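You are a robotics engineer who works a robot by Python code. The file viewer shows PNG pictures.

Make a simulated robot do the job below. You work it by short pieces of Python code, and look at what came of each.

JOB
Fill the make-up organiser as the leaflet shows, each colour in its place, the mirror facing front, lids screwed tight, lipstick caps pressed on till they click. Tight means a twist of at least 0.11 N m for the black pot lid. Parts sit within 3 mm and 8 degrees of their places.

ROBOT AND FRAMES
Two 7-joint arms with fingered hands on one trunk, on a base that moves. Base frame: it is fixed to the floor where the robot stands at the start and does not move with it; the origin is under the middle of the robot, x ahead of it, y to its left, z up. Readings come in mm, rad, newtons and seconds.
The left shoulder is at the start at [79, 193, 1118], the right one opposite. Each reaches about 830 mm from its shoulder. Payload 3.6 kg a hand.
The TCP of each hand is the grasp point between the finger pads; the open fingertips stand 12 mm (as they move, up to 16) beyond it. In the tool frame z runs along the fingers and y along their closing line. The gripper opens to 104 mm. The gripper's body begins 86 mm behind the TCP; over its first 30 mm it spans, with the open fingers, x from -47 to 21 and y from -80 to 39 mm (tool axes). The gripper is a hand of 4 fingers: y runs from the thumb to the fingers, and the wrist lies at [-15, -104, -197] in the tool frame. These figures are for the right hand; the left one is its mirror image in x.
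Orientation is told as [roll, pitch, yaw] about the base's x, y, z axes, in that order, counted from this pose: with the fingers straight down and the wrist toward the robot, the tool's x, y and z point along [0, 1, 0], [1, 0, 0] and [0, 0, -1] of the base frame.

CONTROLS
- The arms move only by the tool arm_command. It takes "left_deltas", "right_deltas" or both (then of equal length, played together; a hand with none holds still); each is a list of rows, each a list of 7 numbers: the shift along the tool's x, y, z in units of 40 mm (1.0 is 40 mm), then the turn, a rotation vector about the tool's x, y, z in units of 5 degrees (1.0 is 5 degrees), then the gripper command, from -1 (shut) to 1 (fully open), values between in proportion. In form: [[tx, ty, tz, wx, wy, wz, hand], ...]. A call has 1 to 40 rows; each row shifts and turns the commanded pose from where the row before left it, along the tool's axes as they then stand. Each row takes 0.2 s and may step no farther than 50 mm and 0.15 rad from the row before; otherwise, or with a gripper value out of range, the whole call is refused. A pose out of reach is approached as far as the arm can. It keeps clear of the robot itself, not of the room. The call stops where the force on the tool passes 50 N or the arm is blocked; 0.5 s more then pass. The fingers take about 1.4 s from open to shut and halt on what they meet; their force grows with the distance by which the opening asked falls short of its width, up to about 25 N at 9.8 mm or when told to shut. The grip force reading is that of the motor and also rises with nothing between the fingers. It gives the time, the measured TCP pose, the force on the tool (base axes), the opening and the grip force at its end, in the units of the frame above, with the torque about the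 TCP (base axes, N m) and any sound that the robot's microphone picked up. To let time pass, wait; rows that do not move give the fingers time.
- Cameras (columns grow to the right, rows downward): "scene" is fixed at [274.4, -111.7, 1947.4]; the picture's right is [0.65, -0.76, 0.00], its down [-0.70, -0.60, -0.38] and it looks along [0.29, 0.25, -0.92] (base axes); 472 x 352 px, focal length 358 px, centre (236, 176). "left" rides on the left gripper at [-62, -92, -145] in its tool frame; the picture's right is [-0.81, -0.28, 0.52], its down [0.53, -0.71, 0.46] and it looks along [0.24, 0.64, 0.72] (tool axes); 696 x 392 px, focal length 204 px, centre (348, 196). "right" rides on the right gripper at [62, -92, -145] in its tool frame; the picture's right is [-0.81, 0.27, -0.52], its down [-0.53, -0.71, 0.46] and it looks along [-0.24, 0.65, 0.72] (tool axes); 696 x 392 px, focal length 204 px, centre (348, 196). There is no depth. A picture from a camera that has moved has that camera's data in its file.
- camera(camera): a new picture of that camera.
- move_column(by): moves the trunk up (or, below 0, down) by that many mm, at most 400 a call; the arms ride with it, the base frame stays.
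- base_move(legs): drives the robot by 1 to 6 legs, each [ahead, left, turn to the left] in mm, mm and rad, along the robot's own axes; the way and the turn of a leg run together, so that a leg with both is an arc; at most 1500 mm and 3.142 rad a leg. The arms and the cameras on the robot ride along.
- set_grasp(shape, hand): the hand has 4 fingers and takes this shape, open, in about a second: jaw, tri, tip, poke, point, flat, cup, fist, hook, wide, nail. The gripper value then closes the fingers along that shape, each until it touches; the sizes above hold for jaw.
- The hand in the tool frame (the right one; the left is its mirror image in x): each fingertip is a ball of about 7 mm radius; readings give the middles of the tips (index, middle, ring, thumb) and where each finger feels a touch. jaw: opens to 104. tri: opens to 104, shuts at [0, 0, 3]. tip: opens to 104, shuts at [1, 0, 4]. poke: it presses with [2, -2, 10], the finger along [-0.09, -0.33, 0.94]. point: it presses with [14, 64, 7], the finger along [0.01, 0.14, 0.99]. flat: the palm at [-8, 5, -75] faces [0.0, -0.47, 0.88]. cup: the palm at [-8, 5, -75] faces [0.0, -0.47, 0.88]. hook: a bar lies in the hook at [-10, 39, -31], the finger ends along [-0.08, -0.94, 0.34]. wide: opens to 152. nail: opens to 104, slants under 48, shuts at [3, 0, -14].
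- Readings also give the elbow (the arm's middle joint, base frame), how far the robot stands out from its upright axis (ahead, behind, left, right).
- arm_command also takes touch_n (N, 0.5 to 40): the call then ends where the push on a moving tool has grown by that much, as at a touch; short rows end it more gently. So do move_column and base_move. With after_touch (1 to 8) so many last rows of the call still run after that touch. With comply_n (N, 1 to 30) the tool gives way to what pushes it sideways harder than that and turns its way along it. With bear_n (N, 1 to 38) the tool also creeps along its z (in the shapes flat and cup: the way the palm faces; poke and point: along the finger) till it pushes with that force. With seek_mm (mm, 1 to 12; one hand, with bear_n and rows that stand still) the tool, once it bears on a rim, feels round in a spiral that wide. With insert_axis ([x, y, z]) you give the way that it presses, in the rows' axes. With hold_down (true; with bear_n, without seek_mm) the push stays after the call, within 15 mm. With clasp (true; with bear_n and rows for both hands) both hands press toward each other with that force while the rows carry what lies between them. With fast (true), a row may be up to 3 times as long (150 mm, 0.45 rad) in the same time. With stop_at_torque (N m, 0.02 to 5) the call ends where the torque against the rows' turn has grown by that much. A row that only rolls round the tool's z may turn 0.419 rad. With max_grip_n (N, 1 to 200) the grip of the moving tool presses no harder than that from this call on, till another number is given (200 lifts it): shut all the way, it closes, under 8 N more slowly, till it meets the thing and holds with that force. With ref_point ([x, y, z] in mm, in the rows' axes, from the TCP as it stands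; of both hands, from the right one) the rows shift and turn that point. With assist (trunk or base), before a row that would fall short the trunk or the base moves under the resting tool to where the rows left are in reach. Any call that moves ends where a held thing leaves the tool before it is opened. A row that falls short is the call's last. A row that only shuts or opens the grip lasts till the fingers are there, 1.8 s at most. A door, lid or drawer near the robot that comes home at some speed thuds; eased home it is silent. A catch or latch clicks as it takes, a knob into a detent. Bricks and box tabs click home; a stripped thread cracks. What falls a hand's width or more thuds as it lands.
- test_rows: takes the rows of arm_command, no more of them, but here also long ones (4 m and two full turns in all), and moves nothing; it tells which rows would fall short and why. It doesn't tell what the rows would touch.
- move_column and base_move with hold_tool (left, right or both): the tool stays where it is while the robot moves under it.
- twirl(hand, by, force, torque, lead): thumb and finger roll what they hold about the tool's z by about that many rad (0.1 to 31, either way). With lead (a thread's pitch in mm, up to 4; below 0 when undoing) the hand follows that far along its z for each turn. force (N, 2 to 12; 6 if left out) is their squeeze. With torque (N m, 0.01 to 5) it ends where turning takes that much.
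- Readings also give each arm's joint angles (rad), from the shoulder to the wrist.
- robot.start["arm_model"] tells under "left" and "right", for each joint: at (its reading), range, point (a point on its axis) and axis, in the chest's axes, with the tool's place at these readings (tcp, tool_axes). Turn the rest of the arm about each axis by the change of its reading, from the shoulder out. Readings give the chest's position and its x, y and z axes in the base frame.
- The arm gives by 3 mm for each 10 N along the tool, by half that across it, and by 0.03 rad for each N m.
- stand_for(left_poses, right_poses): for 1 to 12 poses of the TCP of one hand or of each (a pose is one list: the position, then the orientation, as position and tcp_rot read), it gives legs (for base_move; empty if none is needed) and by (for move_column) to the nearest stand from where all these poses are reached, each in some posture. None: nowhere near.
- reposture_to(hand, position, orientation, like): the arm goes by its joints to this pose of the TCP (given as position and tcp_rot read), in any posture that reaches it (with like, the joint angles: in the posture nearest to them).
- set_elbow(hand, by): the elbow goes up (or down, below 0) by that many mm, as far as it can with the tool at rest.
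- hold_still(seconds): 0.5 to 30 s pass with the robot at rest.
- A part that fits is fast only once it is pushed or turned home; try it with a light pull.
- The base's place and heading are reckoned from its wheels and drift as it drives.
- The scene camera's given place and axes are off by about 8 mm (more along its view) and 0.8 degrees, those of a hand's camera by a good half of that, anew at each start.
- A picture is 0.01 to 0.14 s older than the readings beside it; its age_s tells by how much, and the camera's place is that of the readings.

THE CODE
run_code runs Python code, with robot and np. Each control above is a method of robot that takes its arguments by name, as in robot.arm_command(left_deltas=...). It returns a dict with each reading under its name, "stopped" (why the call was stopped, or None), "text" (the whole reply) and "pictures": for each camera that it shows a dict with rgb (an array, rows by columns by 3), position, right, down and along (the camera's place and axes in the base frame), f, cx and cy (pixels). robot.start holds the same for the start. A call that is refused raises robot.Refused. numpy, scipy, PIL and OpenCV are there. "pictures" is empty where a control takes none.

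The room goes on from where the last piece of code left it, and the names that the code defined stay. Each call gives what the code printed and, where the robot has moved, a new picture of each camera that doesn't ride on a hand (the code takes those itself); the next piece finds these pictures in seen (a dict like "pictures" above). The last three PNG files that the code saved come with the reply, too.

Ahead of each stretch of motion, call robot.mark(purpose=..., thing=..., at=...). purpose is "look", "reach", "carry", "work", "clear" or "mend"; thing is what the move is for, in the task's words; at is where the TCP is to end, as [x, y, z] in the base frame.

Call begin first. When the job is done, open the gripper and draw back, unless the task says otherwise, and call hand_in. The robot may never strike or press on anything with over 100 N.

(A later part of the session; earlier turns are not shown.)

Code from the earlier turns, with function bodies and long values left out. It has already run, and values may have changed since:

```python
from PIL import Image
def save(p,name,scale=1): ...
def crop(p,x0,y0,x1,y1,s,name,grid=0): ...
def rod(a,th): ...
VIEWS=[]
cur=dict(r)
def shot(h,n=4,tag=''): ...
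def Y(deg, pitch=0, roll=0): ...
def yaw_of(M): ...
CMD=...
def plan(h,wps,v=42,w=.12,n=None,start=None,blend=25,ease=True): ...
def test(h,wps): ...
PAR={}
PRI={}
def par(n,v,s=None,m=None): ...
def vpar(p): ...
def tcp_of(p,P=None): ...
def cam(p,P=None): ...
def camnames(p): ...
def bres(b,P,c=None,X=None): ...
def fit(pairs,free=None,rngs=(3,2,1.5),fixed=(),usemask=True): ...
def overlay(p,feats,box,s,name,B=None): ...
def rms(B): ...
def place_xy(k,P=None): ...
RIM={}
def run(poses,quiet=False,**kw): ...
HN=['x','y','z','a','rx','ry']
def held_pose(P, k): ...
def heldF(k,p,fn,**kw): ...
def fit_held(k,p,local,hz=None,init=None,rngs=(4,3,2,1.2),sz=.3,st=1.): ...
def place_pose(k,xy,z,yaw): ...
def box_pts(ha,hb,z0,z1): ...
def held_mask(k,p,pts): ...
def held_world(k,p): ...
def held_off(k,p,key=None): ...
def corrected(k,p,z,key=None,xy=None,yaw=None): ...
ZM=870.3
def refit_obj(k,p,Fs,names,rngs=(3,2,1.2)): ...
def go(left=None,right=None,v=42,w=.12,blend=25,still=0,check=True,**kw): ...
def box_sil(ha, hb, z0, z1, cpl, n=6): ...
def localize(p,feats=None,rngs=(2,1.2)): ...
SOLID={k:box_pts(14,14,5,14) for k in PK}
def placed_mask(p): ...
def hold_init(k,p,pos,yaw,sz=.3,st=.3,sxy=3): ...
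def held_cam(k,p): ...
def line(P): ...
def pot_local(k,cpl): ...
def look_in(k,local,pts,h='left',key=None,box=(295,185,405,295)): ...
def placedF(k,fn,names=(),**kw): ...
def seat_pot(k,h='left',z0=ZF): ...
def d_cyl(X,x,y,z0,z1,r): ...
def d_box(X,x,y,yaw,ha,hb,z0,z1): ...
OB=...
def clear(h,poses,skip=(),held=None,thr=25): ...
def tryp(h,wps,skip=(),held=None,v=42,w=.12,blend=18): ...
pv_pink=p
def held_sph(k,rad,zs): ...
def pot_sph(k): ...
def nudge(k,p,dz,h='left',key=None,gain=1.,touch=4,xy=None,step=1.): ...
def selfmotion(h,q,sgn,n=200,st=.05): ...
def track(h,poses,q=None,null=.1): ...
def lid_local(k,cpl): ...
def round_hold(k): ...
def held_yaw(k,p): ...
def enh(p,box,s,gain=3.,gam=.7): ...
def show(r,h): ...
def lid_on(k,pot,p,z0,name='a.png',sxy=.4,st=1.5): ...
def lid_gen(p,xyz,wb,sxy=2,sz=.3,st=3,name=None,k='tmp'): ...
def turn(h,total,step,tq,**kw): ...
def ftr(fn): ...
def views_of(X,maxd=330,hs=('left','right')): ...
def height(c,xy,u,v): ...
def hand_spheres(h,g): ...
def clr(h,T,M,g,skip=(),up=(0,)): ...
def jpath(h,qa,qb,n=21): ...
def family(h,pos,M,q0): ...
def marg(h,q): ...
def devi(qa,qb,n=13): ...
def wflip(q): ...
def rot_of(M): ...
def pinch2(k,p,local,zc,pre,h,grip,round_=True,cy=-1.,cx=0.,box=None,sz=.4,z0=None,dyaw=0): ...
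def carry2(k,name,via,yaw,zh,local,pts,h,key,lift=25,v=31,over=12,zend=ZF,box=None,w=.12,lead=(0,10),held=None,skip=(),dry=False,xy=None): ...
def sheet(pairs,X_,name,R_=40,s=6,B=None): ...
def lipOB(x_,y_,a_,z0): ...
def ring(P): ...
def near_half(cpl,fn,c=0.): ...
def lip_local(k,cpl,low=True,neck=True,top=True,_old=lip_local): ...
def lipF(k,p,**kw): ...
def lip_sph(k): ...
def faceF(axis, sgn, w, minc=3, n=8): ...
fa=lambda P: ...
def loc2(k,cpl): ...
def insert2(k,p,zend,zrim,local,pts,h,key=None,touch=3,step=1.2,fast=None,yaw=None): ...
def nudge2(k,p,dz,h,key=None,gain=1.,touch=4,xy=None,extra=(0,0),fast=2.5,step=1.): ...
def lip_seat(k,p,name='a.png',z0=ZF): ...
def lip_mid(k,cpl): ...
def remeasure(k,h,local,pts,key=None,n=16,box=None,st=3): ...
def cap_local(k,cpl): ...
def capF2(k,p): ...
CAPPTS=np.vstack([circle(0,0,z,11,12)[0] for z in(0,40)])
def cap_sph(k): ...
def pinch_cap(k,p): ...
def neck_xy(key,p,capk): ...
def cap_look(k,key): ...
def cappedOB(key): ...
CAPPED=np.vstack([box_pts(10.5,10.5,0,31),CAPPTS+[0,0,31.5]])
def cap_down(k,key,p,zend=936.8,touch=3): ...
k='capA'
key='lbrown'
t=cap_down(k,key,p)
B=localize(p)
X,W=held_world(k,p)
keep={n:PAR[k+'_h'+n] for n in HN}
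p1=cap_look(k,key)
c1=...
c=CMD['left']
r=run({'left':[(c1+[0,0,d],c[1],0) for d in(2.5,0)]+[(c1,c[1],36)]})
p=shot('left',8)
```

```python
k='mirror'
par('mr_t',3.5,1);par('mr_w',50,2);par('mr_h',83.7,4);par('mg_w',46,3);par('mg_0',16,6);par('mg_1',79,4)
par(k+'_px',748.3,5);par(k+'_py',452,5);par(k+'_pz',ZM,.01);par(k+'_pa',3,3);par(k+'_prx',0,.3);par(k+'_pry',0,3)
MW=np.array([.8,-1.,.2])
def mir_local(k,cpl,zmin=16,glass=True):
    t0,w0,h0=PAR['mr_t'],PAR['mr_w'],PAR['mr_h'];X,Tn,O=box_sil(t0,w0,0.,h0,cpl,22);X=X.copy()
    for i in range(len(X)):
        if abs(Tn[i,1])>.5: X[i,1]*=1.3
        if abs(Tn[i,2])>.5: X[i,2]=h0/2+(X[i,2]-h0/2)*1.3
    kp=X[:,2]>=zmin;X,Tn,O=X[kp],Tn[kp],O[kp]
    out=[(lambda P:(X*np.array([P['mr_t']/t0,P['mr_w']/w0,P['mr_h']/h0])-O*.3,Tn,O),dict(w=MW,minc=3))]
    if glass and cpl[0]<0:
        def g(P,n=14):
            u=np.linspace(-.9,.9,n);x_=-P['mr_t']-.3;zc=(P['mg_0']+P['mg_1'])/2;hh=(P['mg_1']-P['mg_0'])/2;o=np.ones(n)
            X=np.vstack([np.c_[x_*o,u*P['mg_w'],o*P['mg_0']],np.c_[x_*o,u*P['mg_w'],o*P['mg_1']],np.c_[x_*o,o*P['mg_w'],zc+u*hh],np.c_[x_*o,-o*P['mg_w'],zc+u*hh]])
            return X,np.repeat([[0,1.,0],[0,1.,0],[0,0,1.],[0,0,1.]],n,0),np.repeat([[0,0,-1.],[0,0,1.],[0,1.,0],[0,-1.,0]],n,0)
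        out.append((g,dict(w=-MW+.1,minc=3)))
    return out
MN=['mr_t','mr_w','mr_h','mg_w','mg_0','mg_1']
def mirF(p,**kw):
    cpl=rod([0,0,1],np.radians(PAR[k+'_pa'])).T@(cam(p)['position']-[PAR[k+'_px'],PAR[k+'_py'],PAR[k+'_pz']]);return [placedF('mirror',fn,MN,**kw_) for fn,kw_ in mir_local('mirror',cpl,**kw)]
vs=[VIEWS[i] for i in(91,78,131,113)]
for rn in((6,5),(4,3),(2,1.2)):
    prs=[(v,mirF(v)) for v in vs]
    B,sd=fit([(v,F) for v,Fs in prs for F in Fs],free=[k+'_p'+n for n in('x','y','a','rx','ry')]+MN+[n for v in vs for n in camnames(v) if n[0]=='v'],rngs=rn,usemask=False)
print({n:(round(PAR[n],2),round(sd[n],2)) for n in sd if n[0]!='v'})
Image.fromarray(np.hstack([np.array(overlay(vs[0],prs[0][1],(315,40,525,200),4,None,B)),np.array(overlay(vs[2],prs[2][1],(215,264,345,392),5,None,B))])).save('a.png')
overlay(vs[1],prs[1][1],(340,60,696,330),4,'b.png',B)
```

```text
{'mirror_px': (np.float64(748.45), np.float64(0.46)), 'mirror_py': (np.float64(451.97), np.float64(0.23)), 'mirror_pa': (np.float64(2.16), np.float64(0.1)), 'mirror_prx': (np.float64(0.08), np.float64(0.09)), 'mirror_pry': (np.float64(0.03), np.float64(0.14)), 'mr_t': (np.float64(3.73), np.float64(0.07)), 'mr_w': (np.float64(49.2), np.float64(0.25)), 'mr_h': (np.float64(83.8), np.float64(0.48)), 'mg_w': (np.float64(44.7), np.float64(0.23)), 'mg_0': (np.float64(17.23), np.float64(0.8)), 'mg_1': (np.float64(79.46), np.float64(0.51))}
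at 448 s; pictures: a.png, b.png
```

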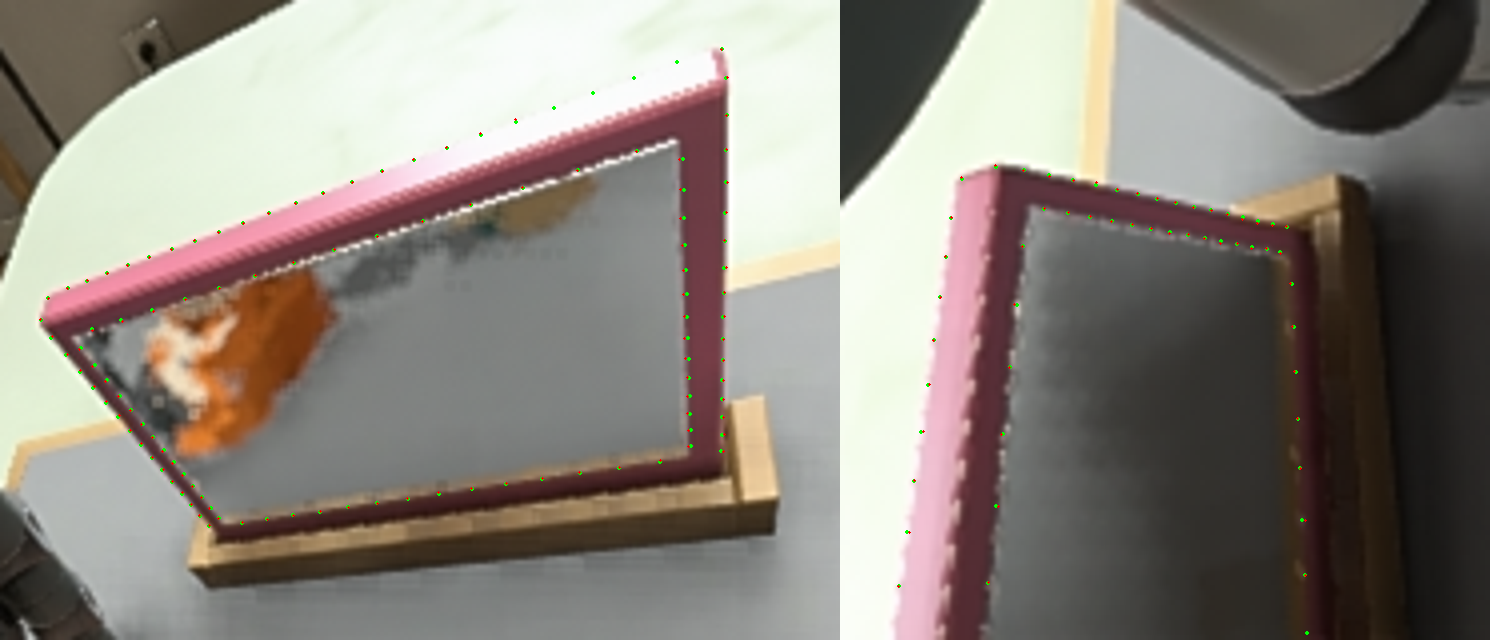

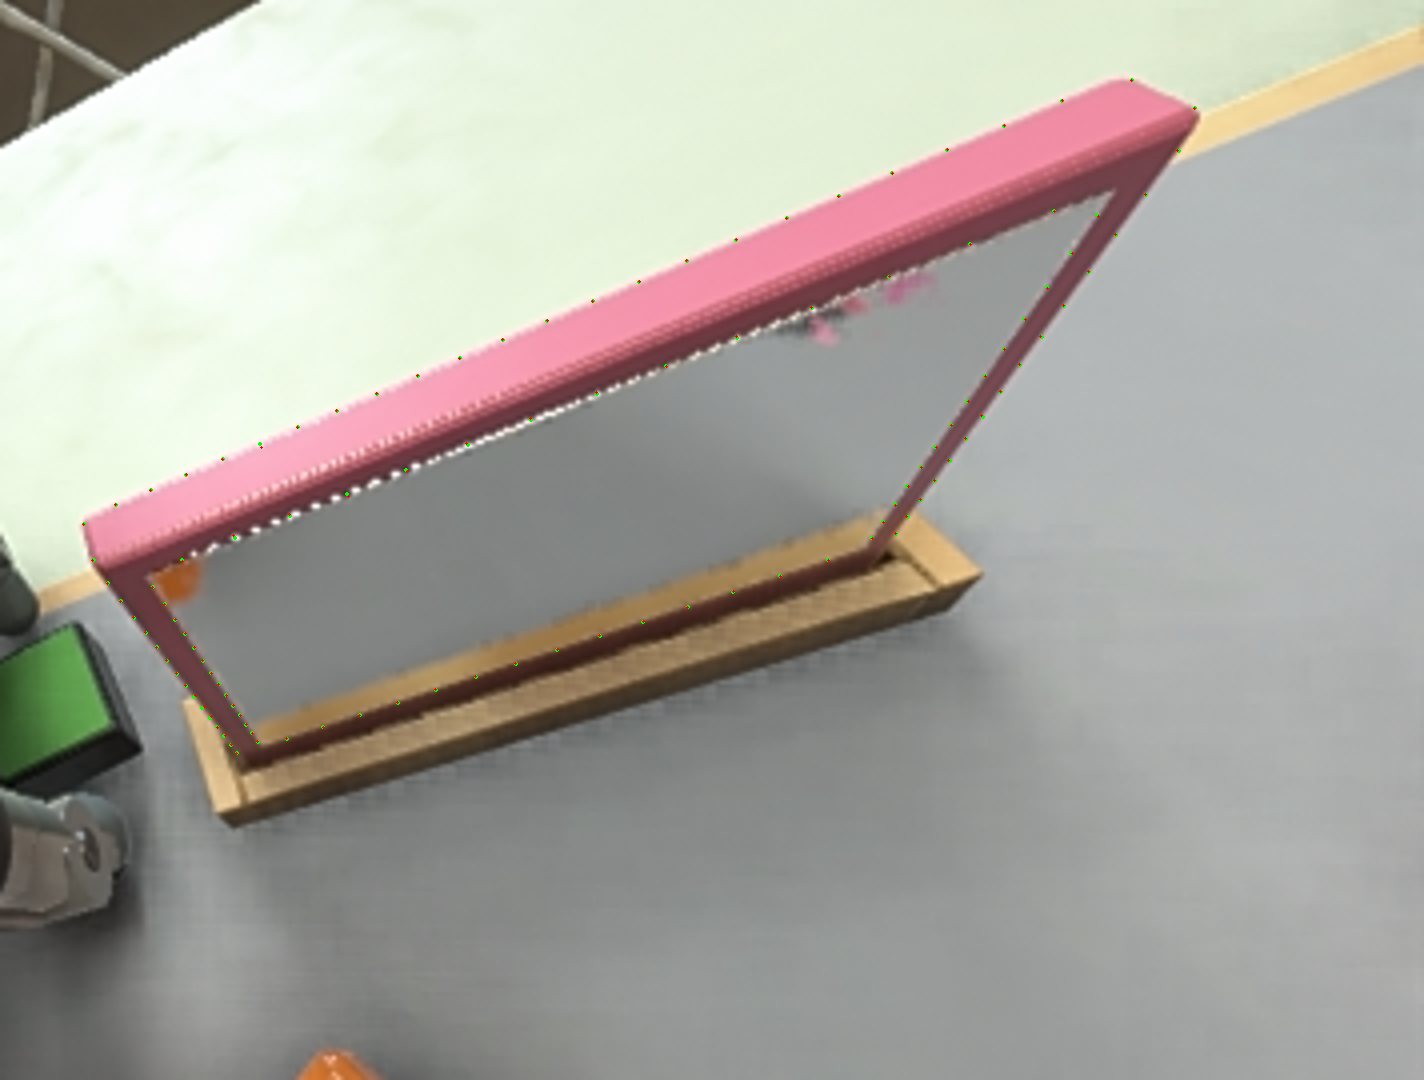

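```python
for n in MN: par(n,PAR[n],.15)
OB['mirror']=lambda X:d_box(X,748.45,452,2.16,3.8,49.3,ZM,954.1);OB['stand']=lambda X:d_box(X,748.45,452,2.16,11,57,ZM,883)
for kk in('capA','capB','capC'): OB.pop(kk,None)
c=CMD['left'];Mg=Y(2.16,0,-3);tg=np.array([748.45,452,ZM+72])-Mg@np.array([0,-.5,3.4])
wl=[(c[0]+[0,0,32],c[1],36),((580,50,1000),Y(-115),36),((700,230,1005),Y(-55),34),((746,390,1000),Y(-8,0,-3),32),(tg+[0,0,35],Mg,32),(tg+[0,0,.5],Mg,32)]
P_=tryp('left',wl,w=.14)
tr=track('left',P_,null=0.03)
for q_,e,el in tr[::4]+tr[-1:]: print(q_.round(2),round(e,1),el.round())
Ms=Y(-177.9,0,-3);ts=np.r_[place_xy('mirror'),904.8+75.4]
back=[(tg+[0,0,28],Mg,0),((745,330,995),Y(-25,0,-3),0),((690,170,1010),Y(-85,0,-3),0),((615,0,1010),Y(-140,0,-3),0),((570,-140,1005),Y(-172,0,-3),0),(ts+[6,6,14],Ms,0),(ts,Ms,0)]
test('left',wl+back+[(ts-[0,0,20],Ms,0)])
sv=CMD['left'];CMD['left']=[tg,Mg,0];P2=plan('left',back,31,.13,blend=14);print(len(P2))
Xs=np.array([[a,0,z] for a in(-45,-22,0,22,45) for z in(5,40,71)],float);clear('left',P2,('mirror','stand','mat'),(Xs,np.full(len(Xs),5.),7));CMD['left']=sv
for q_,e,el in track('left',P2,q=tr[-1][0],null=0.03)[::4]: print(q_.round(2),round(e,1),el.round())
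```

```text
clearance {'lbrown': (6.0, 'middle', 0), 'lpink': (16.5, 'middle', 0), 'mirror': (10.7, 'thumb', 21)}
22 every row is in reach
left fingertips at the last pose, as now bent (base frame): [[774.0, 445.0, 942.0], [773.0, 462.0, 942.0], [738.0, 477.0, 1000.0], [722.0, 451.0, 940.0]]
[ 1.31  0.81 -0.98  2.12  1.81 -1.46 -1.  ] 0.0 [ 537.  312. 1086.]
[ 1.33  1.13 -0.87  2.13  1.87 -1.35 -0.84] 0.0 [ 496.  389. 1139.]
[ 1.21  1.45 -0.81  2.05  1.91 -1.09 -0.72] 0.0 [ 429.  443. 1192.]
[ 1.16  1.64 -0.84  1.92  1.87 -0.87 -0.47] 0.0 [ 392.  458. 1230.]
[ 1.1   1.8  -0.92  1.83  1.73 -0.63 -0.07] 0.0 [ 361.  463. 1265.]
[ 1.02  1.78 -1.03  1.61  1.54 -0.48  0.29] 0.0 [ 366.  463. 1260.]
[ 1.01  1.77 -1.05  1.6   1.52 -0.45  0.31] 0.0 [ 369.  462. 1255.]
left every row is in reach
left fingertips at the last pose, as now bent (base frame): [[480.0, -245.0, 957.0], [481.0, -262.0, 957.0], [515.0, -276.0, 1015.0], [531.0, -250.0, 955.0]]
31
clearance {'ppot': (13.2, 'held', 21), 'opot': (11.7, 'held', 23), 's_brT': (13.6, 'held', 27), 'lred': (3.0, 'held', 27), 's_lred': (23.7, 'held', 27), 's_mirror': (6.3, 'held', 30), 'org': (19.3, 'held', 30)}
[ 1.02  1.78 -1.03  1.61  1.54 -0.47  0.3 ] 0.0 [ 366.  463. 1259.]
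[ 1.11  1.75 -0.94  1.77  1.72 -0.62 -0.08] 0.0 [ 369.  463. 1254.]
[ 1.19  1.64 -0.91  1.81  1.96 -0.82 -0.59] 0.0 [ 390.  459. 1230.]
[ 1.27  1.43 -0.83  1.81  2.01 -1.14 -0.89] 0.0 [ 436.  439. 1189.]
[ 1.38  1.13 -0.85  1.82  1.98 -1.43 -1.05] 0.0 [ 499.  388. 1147.]
[ 1.53  0.79 -1.    1.76  1.98 -1.64 -1.21] 0.0 [ 562.  301. 1129.]
[ 1.69  0.36 -1.22  1.51  1.99 -1.74 -1.42] 0.0 [ 600.  165. 1141.]
[ 1.77 -0.01 -1.36  1.25  2.   -1.69 -1.51] 0.0 [ 583.   50. 1157.]
at 448 s; pictures: scene
```

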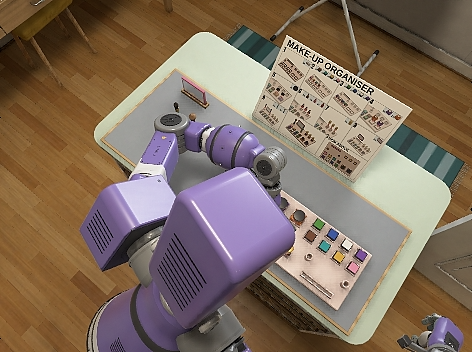

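```python
robot.mark(purpose='reach',thing='mirror',at=list(tg))
r=go(left=wl,blend=18,w=.14)
p=shot('left',10);vpar(p)
for n in('rx','ry'): PRI[k+'_p'+n]=(0,.15)
Fs=mirF(p);B,sd=refit_obj(k,p,Fs,[k+'_px',k+'_py',k+'_pa'],rngs=(6,4,2,1.2));T,M=tcp_of(p)
print([round(PAR[k+'_p'+n],2) for n in'xya'],T,yaw_of(M),[len(b['idx']) for b in B],cur['left_fingertips'],'res %.2f'%np.median(np.abs(np.concatenate([bres(b,PAR) for b in B]))))
overlay(p,Fs,(280,150,480,340),5,'a.png',B)
```

```text
t 452.5 stopped None
 left pos [748.  452.8 943.7] err [-0.77  0.79 -2.52] rot_err [-0.35  0.18  0.4 ] yaw 2.6 F [-0.1, -0.4, -0.6] Tq [-0.01, -0.02, -0.03] w 32.8 gf 0.0 q [ 0.91  1.78 -0.98  1.6   1.53 -0.42  0.33] elbow [ 373.  460. 1260.]
  | left joints allow a turn about the tool's z of: [0.0, 0.0]
[np.float64(748.03), np.float64(452.1), np.float64(1.7)] [747.27 452.46 943.1 ] 2.5073962759938473 [26, 31] [[-7.7, 22.4, 5.0], [8.8, 22.8, 4.4], [25.3, -6.6, -55.7], [0.1, -23.6, 2.8]] res 0.17
at 453 s; pictures: scene, a.png
```

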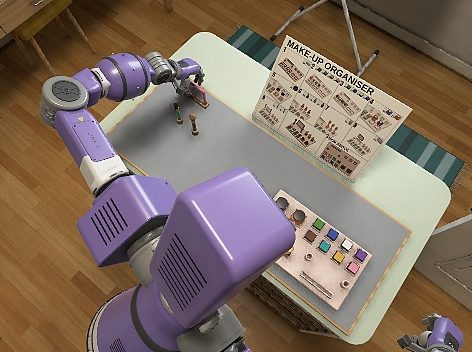

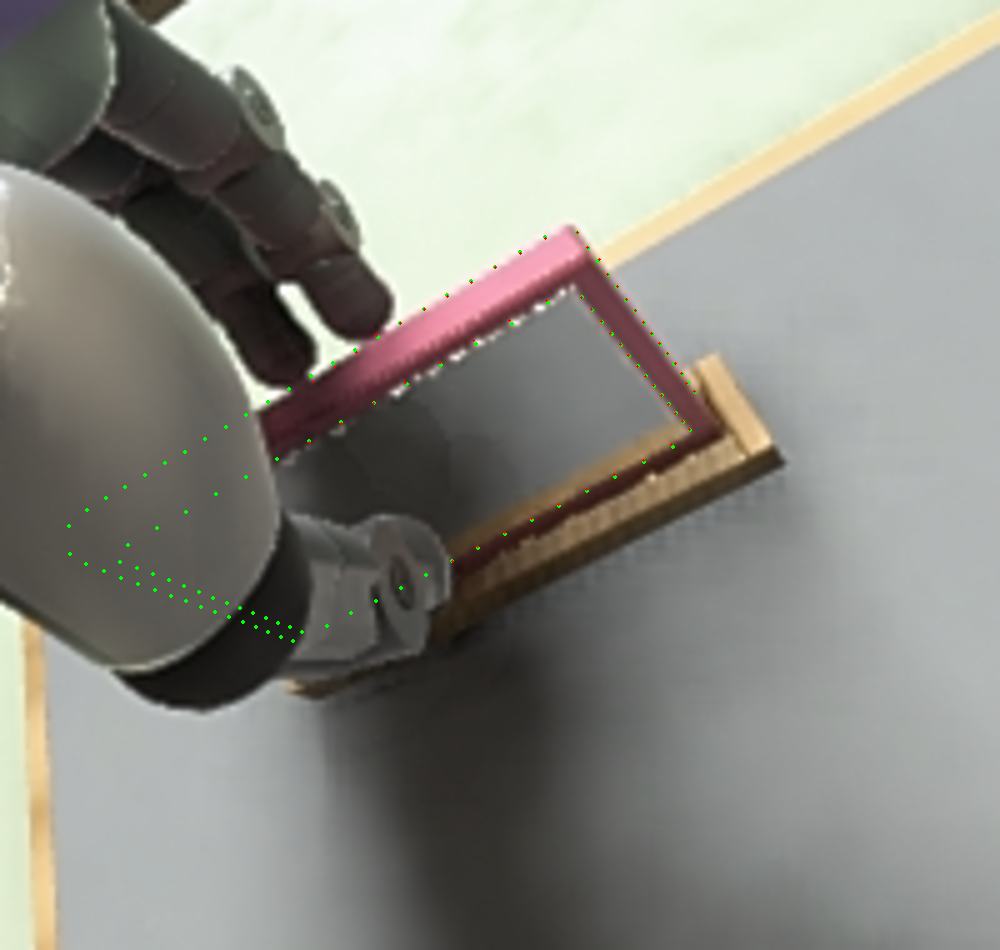

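```python
pinch_c=T+M@np.array([0,-.5,3.6]);n_=rod([0,0,1],np.radians(PAR[k+'_pa']))[:,0];d=n_*((np.array([PAR[k+'_px'],PAR[k+'_py'],0])-pinch_c)@n_);print(d)
c=CMD['left'];q=c[0]+d;Mq=rod([0,0,1],np.radians(-.5))@c[1]
r=run({'left':[(q,Mq,18),(q,Mq,0)]},max_grip_n=14)
p=shot('left',10);vpar(p);print(cur['left_fingertips']);OB.pop('mirror')
hold_init(k,p,(PAR[k+'_px'],PAR[k+'_py'],ZM),PAR[k+'_pa'],sz=.5,st=2)
Fs,B=fit_held(k,p,mir_local(k,held_cam(k,p)),rngs=(5,3,2,1.2));X,W=held_world(k,p);print(X,np.degrees(W[:2,2]),held_yaw(k,p))
overlay(p,Fs,(280,150,480,340),5,'a.png',B)
```

```text
[1.07 0.03 0.  ]
t 454.6 stopped None
 left pos [749.  452.1 943.7] err [-0.84  0.06 -2.52] rot_err [ 0.01 -0.21  0.29] yaw 1.9 F [0.2, 0.4, -0.8] Tq [0.02, -0.05, 0.06] w 0.7 gf 13.7 q [ 0.91  1.77 -0.98  1.6   1.52 -0.41  0.32] elbow [ 370.  460. 1262.]
  | left_touch: [[-10.1, 0.4, 3.8], [9.7, 1.4, 3.9], -, [1.2, -8.5, 2.8]]
  | left joints allow a turn about the tool's z of: [0.0, 0.0]
[[-10.4, 4.5, 5.0], [9.8, 4.7, 3.8], [24.8, -6.6, -61.3], [0.5, -13.2, 2.7]]
mirror in hand: x -0.57(0.23) y -4.34(0.26) z 72.91(0.49) a -1.29(0.34) rx 0.07(0.20) ry 0.07(0.22) n 57 res 0.16
[748.03 451.55 870.21] [-3.22 -0.21] 0.7325159038211062
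at 455 s; pictures: scene, a.png
```

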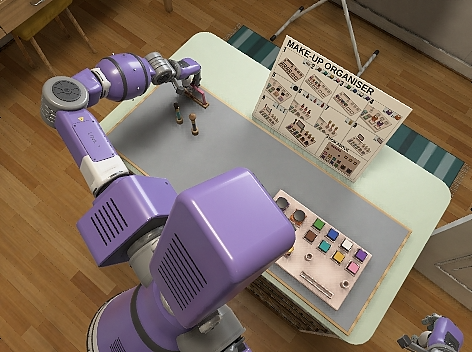

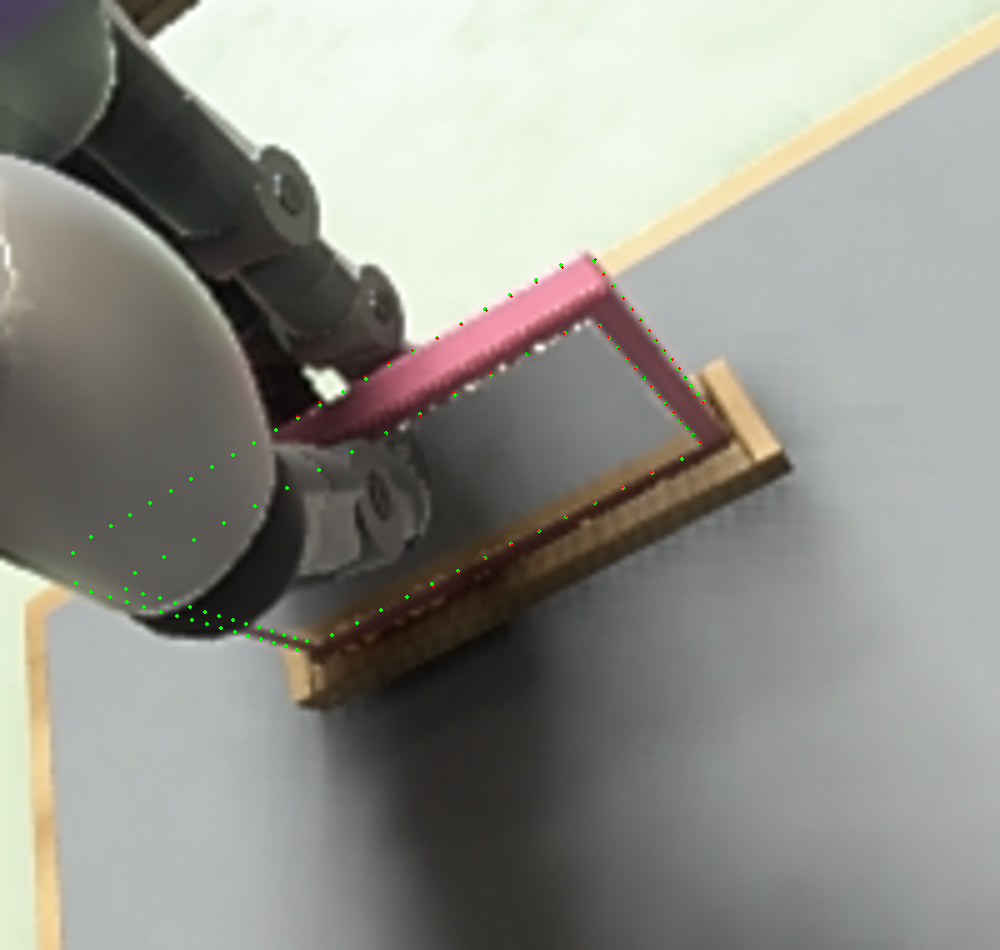

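```python
ts_=np.r_[place_xy('mirror'),958];robot.mark(purpose='carry',thing='mirror',at=list(ts_))
c=CMD['left'];r=run({'left':[(c[0]+[-.8*min(1,d/8),0,d],c[1],0) for d in(3,8,14,21,28)]})
p=shot('left',10);vpar(p);print(cur['left_fingertips'])
for n in('rx','ry'): PRI[k+'_h'+n]=(PAR[k+'_h'+n],3)
Fs,B=fit_held(k,p,mir_local(k,held_cam(k,p)),rngs=(5,3,2,1.2));X,W=held_world(k,p);print(X,np.degrees(W[:2,2]),held_yaw(k,p))
Fb=[heldF(k,p,fn,**kw) for fn,kw in mir_local(k,held_cam(k,p),zmin=-1)]
overlay(p,Fb,(300,170,480,340),6,'a.png',B)
```

```text
t 456.0 stopped None
 left pos [747.8 451.5 973.2] err [-1.24 -0.54 -1.02] rot_err [ 0.07 -0.26  0.29] yaw 1.9 F [-0.4, -0.1, -0.3] Tq [-0.02, 0.01, -0.01] w 0.9 gf 14.4 q [ 0.93  1.82 -0.95  1.63  1.58 -0.47  0.29] elbow [ 367.  462. 1274.]
  | left_touch: [[-10.1, 0.3, 4.2], [9.9, 0.6, 3.7], -, [-0.6, -7.0, 3.6]]
  | left joints allow a turn about the tool's z of: [0.0, 0.0]
[[-9.5, 2.9, 3.7], [9.3, 6.1, 3.7], [25.2, -5.5, -65.7], [0.0, -11.8, 2.4]]
mirror in hand: x 0.33(0.21) y -5.36(0.25) z 72.90(0.49) a -3.90(0.33) rx 0.93(0.20) ry 0.40(0.21) n 57 res 0.09
[746.51 451.73 899.36] [-2.31 -0.6 ] -1.9213738064585406
at 456 s; pictures: scene, a.png
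```

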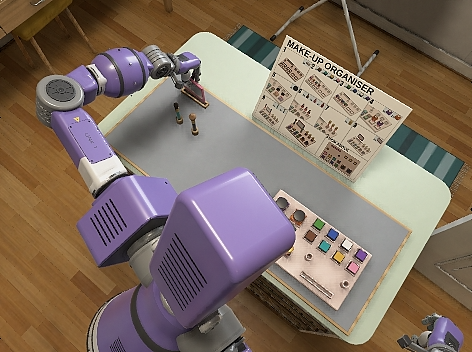

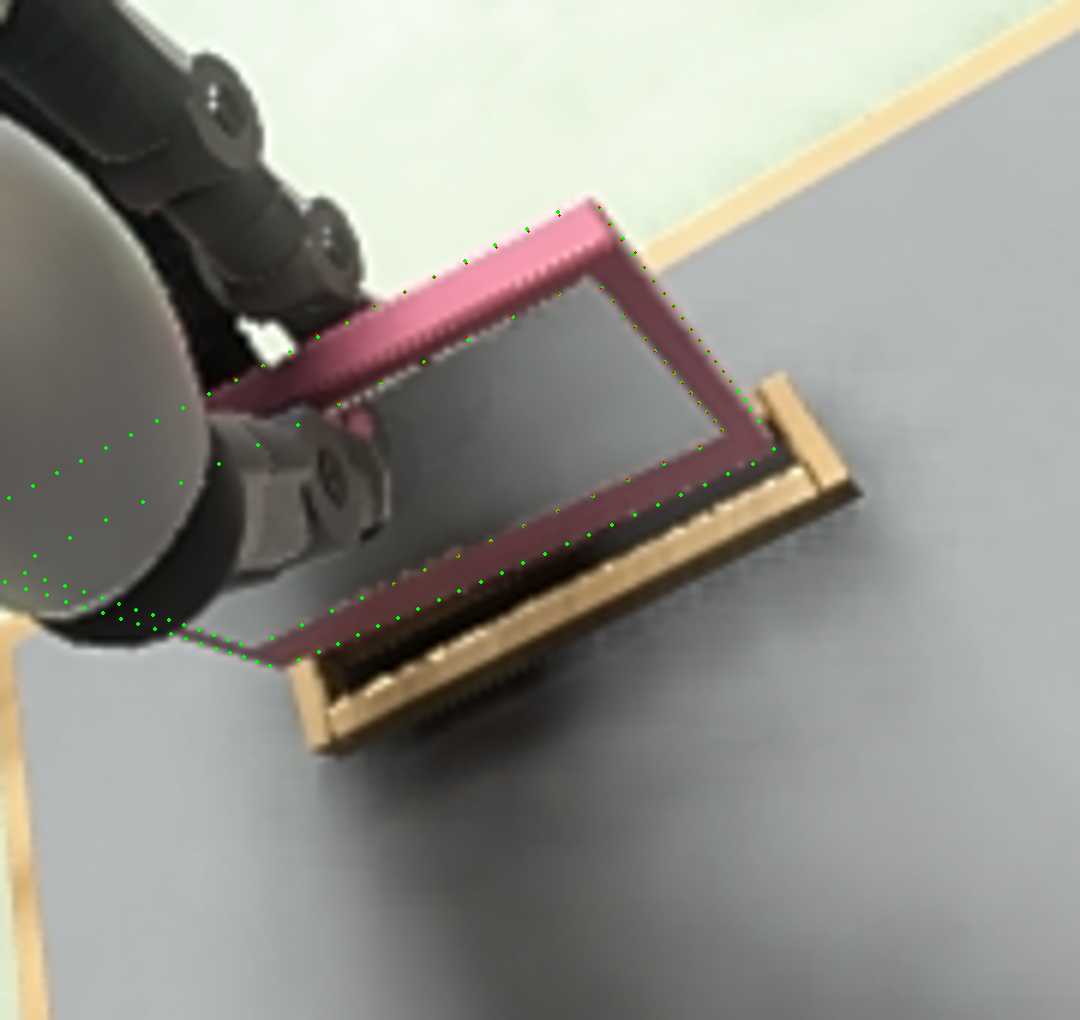

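```python
def mir_all(k,cpl): return mir_local(k,cpl,zmin=-1)
MIRPTS=box_pts(4,49.5,0,84);SOLID['mirror']=MIRPTS
def mir_sph(k):
    t,Ro=held_pose(PAR,k);X=np.array([[0,b,z] for b in(-45,-30,-15,0,15,30,45) for z in(4,25,50,80)],float);return t+X@Ro.T,np.full(len(X),4.3),7
ym=PAR['org_a']-180;tp,Mp=place_pose(k,place_xy(k),904.8,ym);print(tp,yaw_of(Mp))
via=[((745,340,995),Y(-20,0,-2),0),((692,175,1010),Y(-80,0,-2),0),((620,0,1010),Y(-135,0,-1),0),((575,-150,1007),Y(-168,0,-1),0),((552,-232,1004),Mp,0)]
carry2(k,'mirror',via,ym,904.8,mir_all,MIRPTS,'left','mirror',lift=0,over=14,lead=(6,2),held=mir_sph(k),w=.125,dry=True,skip=('stand',))
wp=via+[(tp+[6,2,14],Mp,0),(tp,Mp,0)];P_=plan('left',wp,31,.125,blend=14)
for q_,e,el in track('left',P_,null=0.03)[::4]: print(q_.round(2),round(e,1),el.round())
```

```text
[ 498.99 -250.71  977.78] -174.0121737225335
clearance {'ppot': (15.8, 'held', 22), 'opot': (15.2, 'held', 23), 's_brT': (16.3, 'held', 29), 's_mirror': (7.7, 'held', 31), 'org': (20.7, 'held', 31)}
32 every row is in reach
left fingertips at the last pose, as now bent (base frame): [[496.0, -241.0, 974.0], [497.0, -260.0, 974.0], [510.0, -275.0, 1043.0], [513.0, -249.0, 975.0]]
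[ 0.95  1.82 -0.93  1.64  1.62 -0.49  0.23] 0.0 [ 364.  461. 1272.]
[ 1.02  1.75 -0.83  1.8   1.71 -0.65 -0.07] 0.0 [ 374.  461. 1257.]
[ 1.1   1.64 -0.8   1.84  1.93 -0.84 -0.56] 0.0 [ 393.  458. 1230.]
[ 1.18  1.41 -0.73  1.84  1.95 -1.16 -0.82] 0.0 [ 438.  437. 1182.]
[ 1.33  1.11 -0.77  1.85  1.91 -1.44 -0.96] 0.0 [ 499.  385. 1138.]
[ 1.5   0.79 -0.95  1.79  1.91 -1.63 -1.12] 0.0 [ 559.  302. 1123.]
[ 1.67  0.39 -1.17  1.55  1.93 -1.71 -1.32] 0.0 [ 599.  175. 1137.]
[ 1.79 -0.03 -1.33  1.15  1.96 -1.73 -1.53] 0.0 [ 583.   44. 1166.]
at 456 s; pictures: scene
```

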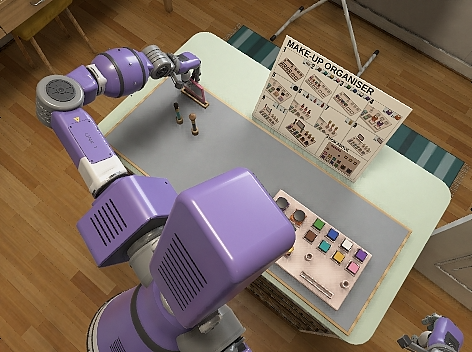

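```python
p=carry2(k,'mirror',via,ym,904.8,mir_all,MIRPTS,'left','mirror',lift=0,over=14,lead=(6,2),w=.125,box=(290,160,490,350))
save(p,'b.png',2)
```

```text
t 463.0 stopped None
 left pos [ 501.4 -250.3  977.9] err [ 2.41 -0.79 -1.08] rot_err [-0.15 -0.14  0.41] yaw -173.6 F [-0.6, -0.1, -0.9] Tq [0.02, 0.03, -0.01] w 0.0 gf 13.9 q [ 1.84 -0.07 -1.54  1.24  2.08 -1.5  -1.49] elbow [ 578.   34. 1178.]
  | left_touch: [[-8.3, 0.0, 5.5], [9.5, 1.1, 3.8], -, [0.1, -7.5, 4.3]]
  | left joints allow a turn about the tool's z of: [1.047, -3.84]
{170: (81, 0.24)}
mirror in hand: x 1.97(0.19) y -6.29(0.19) z 72.87(0.49) a -2.70(0.24) rx 1.67(0.16) ry 1.40(0.20) n 81 res 0.07
off from place [ 3.88 -2.38]  z 904.8  yaw off 1.87 tilt [-0.97  1.21]
[0.57, -0.6, 1.17, -1.48, -0.45, 3.47] [[-7.8, 4.6, 5.1], [9.3, 6.1, 3.7], [25.1, -4.3, -66.2], [0.0, -11.8, 2.4]]
at 463 s; pictures: scene, a.png, b.png
```

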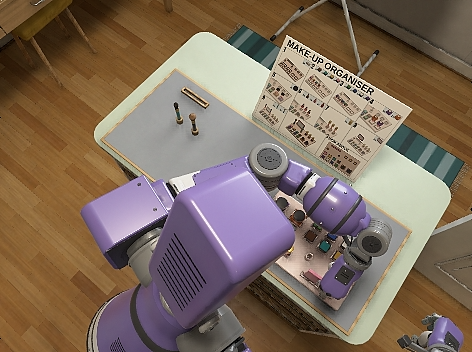

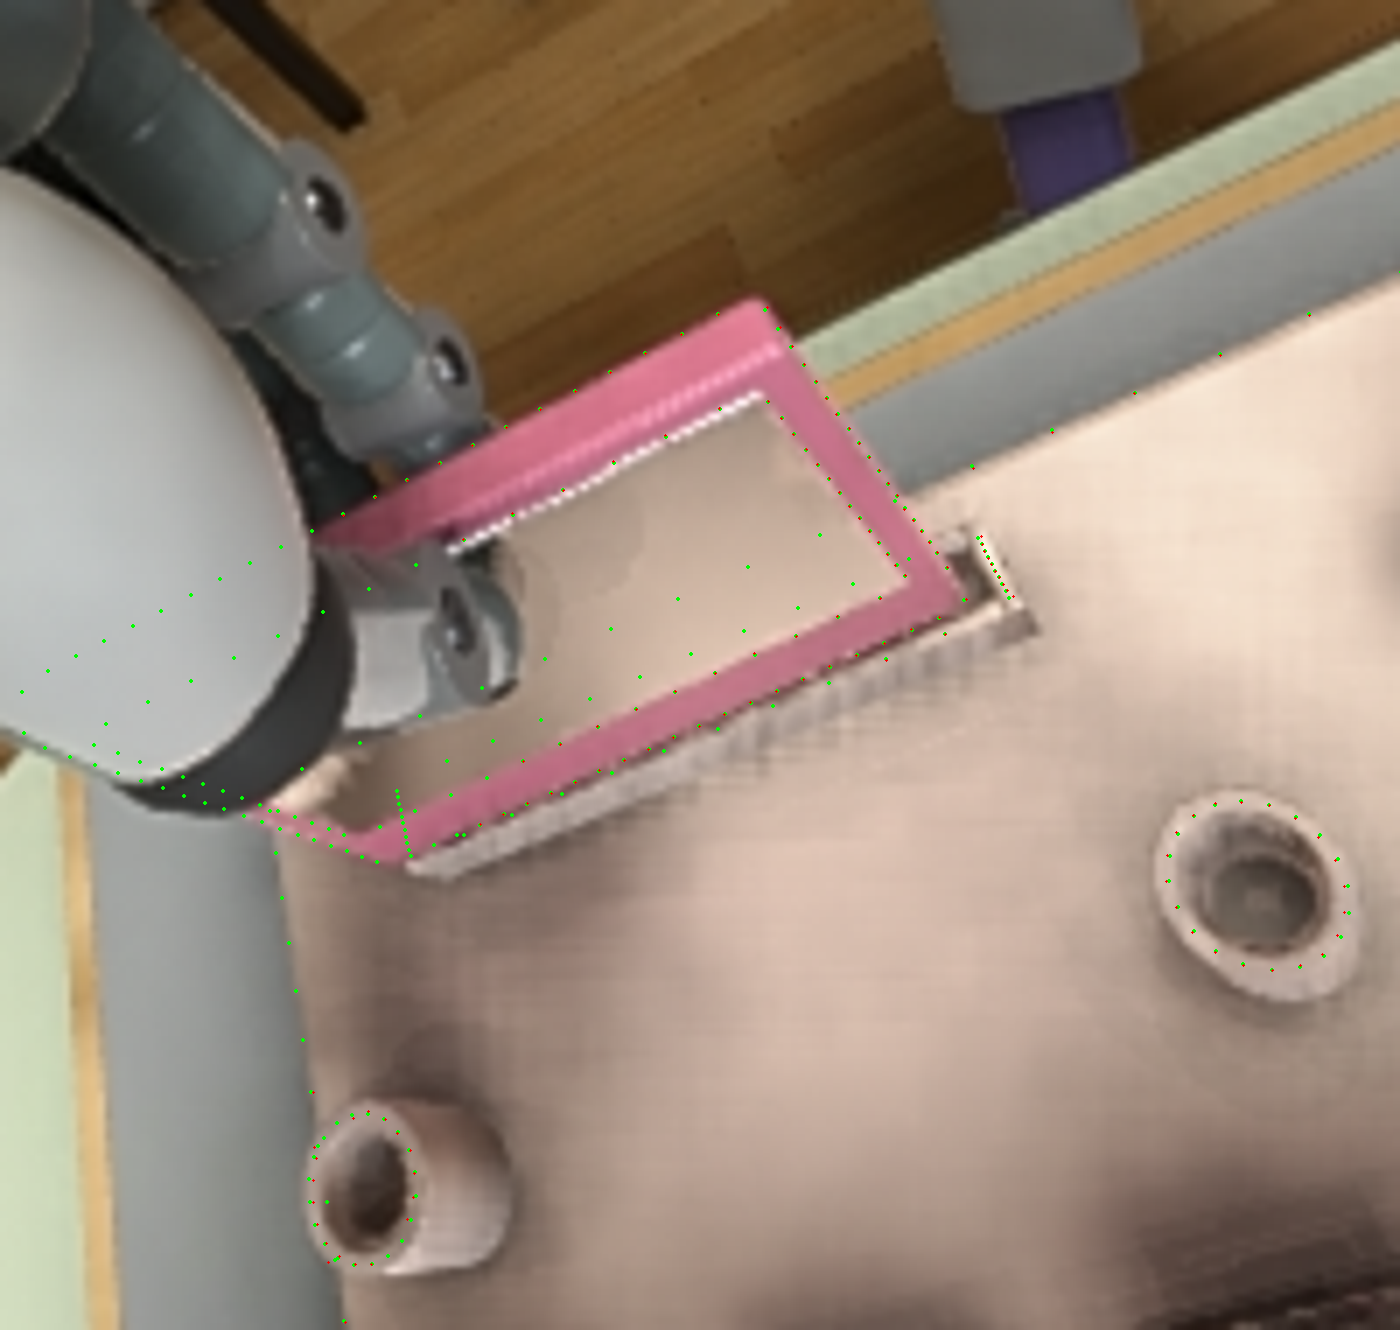

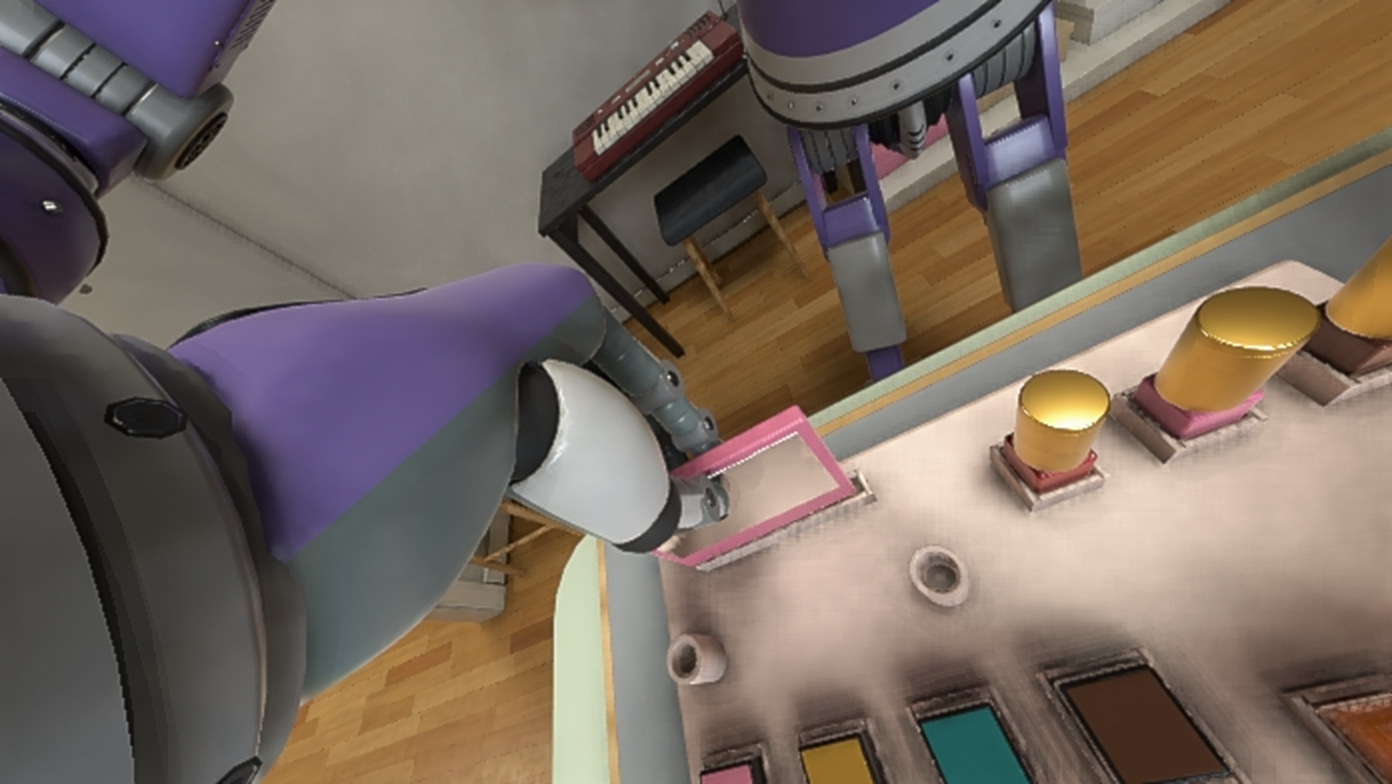

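```python
tp,Mp=corrected(k,p,899.6);c=CMD['left'];mid=np.r_[tp[:2],(c[0][2]+tp[2])/2]
r=run({'left':[(mid,Mp,0),(tp,Mp,0)]},touch_n=3)
p=remeasure(k,'left',mir_all,MIRPTS,box=(330,200,450,300),st=1)
Fs=[heldF(k,p,fn,**kw) for fn,kw in mir_all(k,held_cam(k,p))];overlay(p,Fs+[RIM['mirror']],(330,200,450,300),11,'b.png')
```

```text
off from place [ 3.88 -2.38]  z 904.8  yaw off 1.87 tilt [-0.97  1.21]
t 463.9 stopped None
 left pos [ 498.9 -250.2  973.1] err [ 2.58 -1.66 -0.74] rot_err [-0.06  0.13  0.57] yaw -175.3 F [0.4, 0.6, 0.4] Tq [0.03, -0.02, -0.01] w 0.0 gf 14.5 q [ 1.82 -0.09 -1.54  1.19  2.09 -1.55 -1.52] elbow [ 572.   24. 1174.]
  | left_touch: [[-7.6, 0.3, 5.1], [9.3, 1.2, 3.6], -, [0.5, -7.1, 3.7]]
  | left joints allow a turn about the tool's z of: [0.873, -3.84]
{171: (81, 0.25)}
mirror in hand: x 2.15(0.19) y -6.62(0.19) z 72.82(0.49) a -2.58(0.24) rx 1.88(0.15) ry 1.56(0.20) n 81 res 0.06
off from place [ 0.16 -0.32]  z 899.5  yaw off 0.18 tilt [0.09 0.05]
at 464 s; pictures: scene, b.png
```

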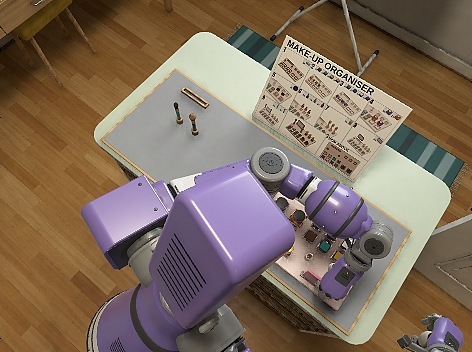

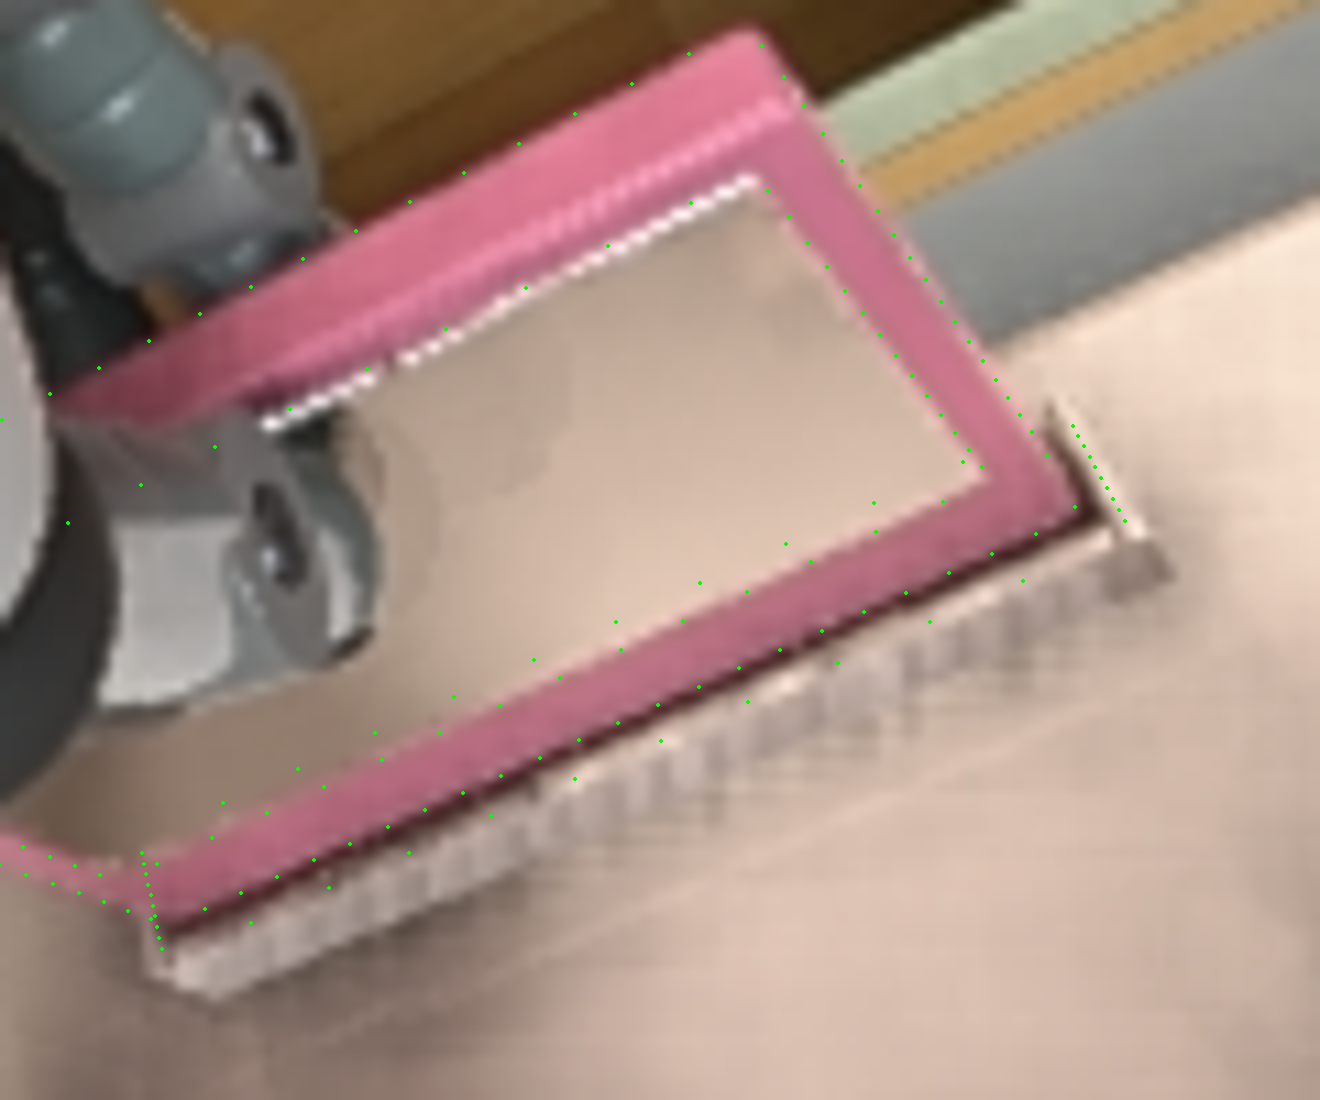

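```python
r=nudge2(k,p,15.5,'left',touch=3.5,fast=2.2,step=1.1)
p=shot('left',8);vpar(p);p['xmask']=held_mask(k,p,MIRPTS)|placed_mask(p);B=localize(p);rms(B)
Fs,B=fit_held(k,p,mir_local(k,held_cam(k,p)),rngs=(2,1.2));held_off(k,p);overlay(p,Fs+[RIM['mirror']],(330,200,450,300),10,'a.png')
```

```text
t 465.4 stopped stopped in row 5 (left hand): the force on the tool changed by as much as was asked; the commanded pose now lies on the row's line, as far along as the tool got
 left pos [ 498.9 -249.5  971.2] err [ 2.73 -1.28 -1.19] rot_err [-0.05  0.01  0.57] yaw -175.3 F [0.2, 0.3, 0.2] Tq [-0.02, -0.01, 0.03] w 0.0 gf 13.4 q [ 1.82 -0.09 -1.54  1.2   2.09 -1.54 -1.52] elbow [ 573.   25. 1172.]
  | left_touch: [[-8.4, -0.1, 5.6], [9.7, 1.2, 4.1], -, [-0.1, -7.8, 4.1]]
  | left joints allow a turn about the tool's z of: [0.873, -3.84]
  | stopped in row 5 (left hand): the force on the tool changed by as much as was asked; the commanded pose now lies on the row's line, as far along as the tool got
{172: (74, 0.31)}
mirror in hand: x 1.97(0.21) y -6.92(0.23) z 72.81(0.48) a -2.57(0.29) rx 2.08(0.19) ry 1.45(0.21) n 57 res 0.07
off from place [0.61 0.04]  z 897.5  yaw off 0.27 tilt [-0.24 -0.09]
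at 465 s; pictures: scene, a.png
```

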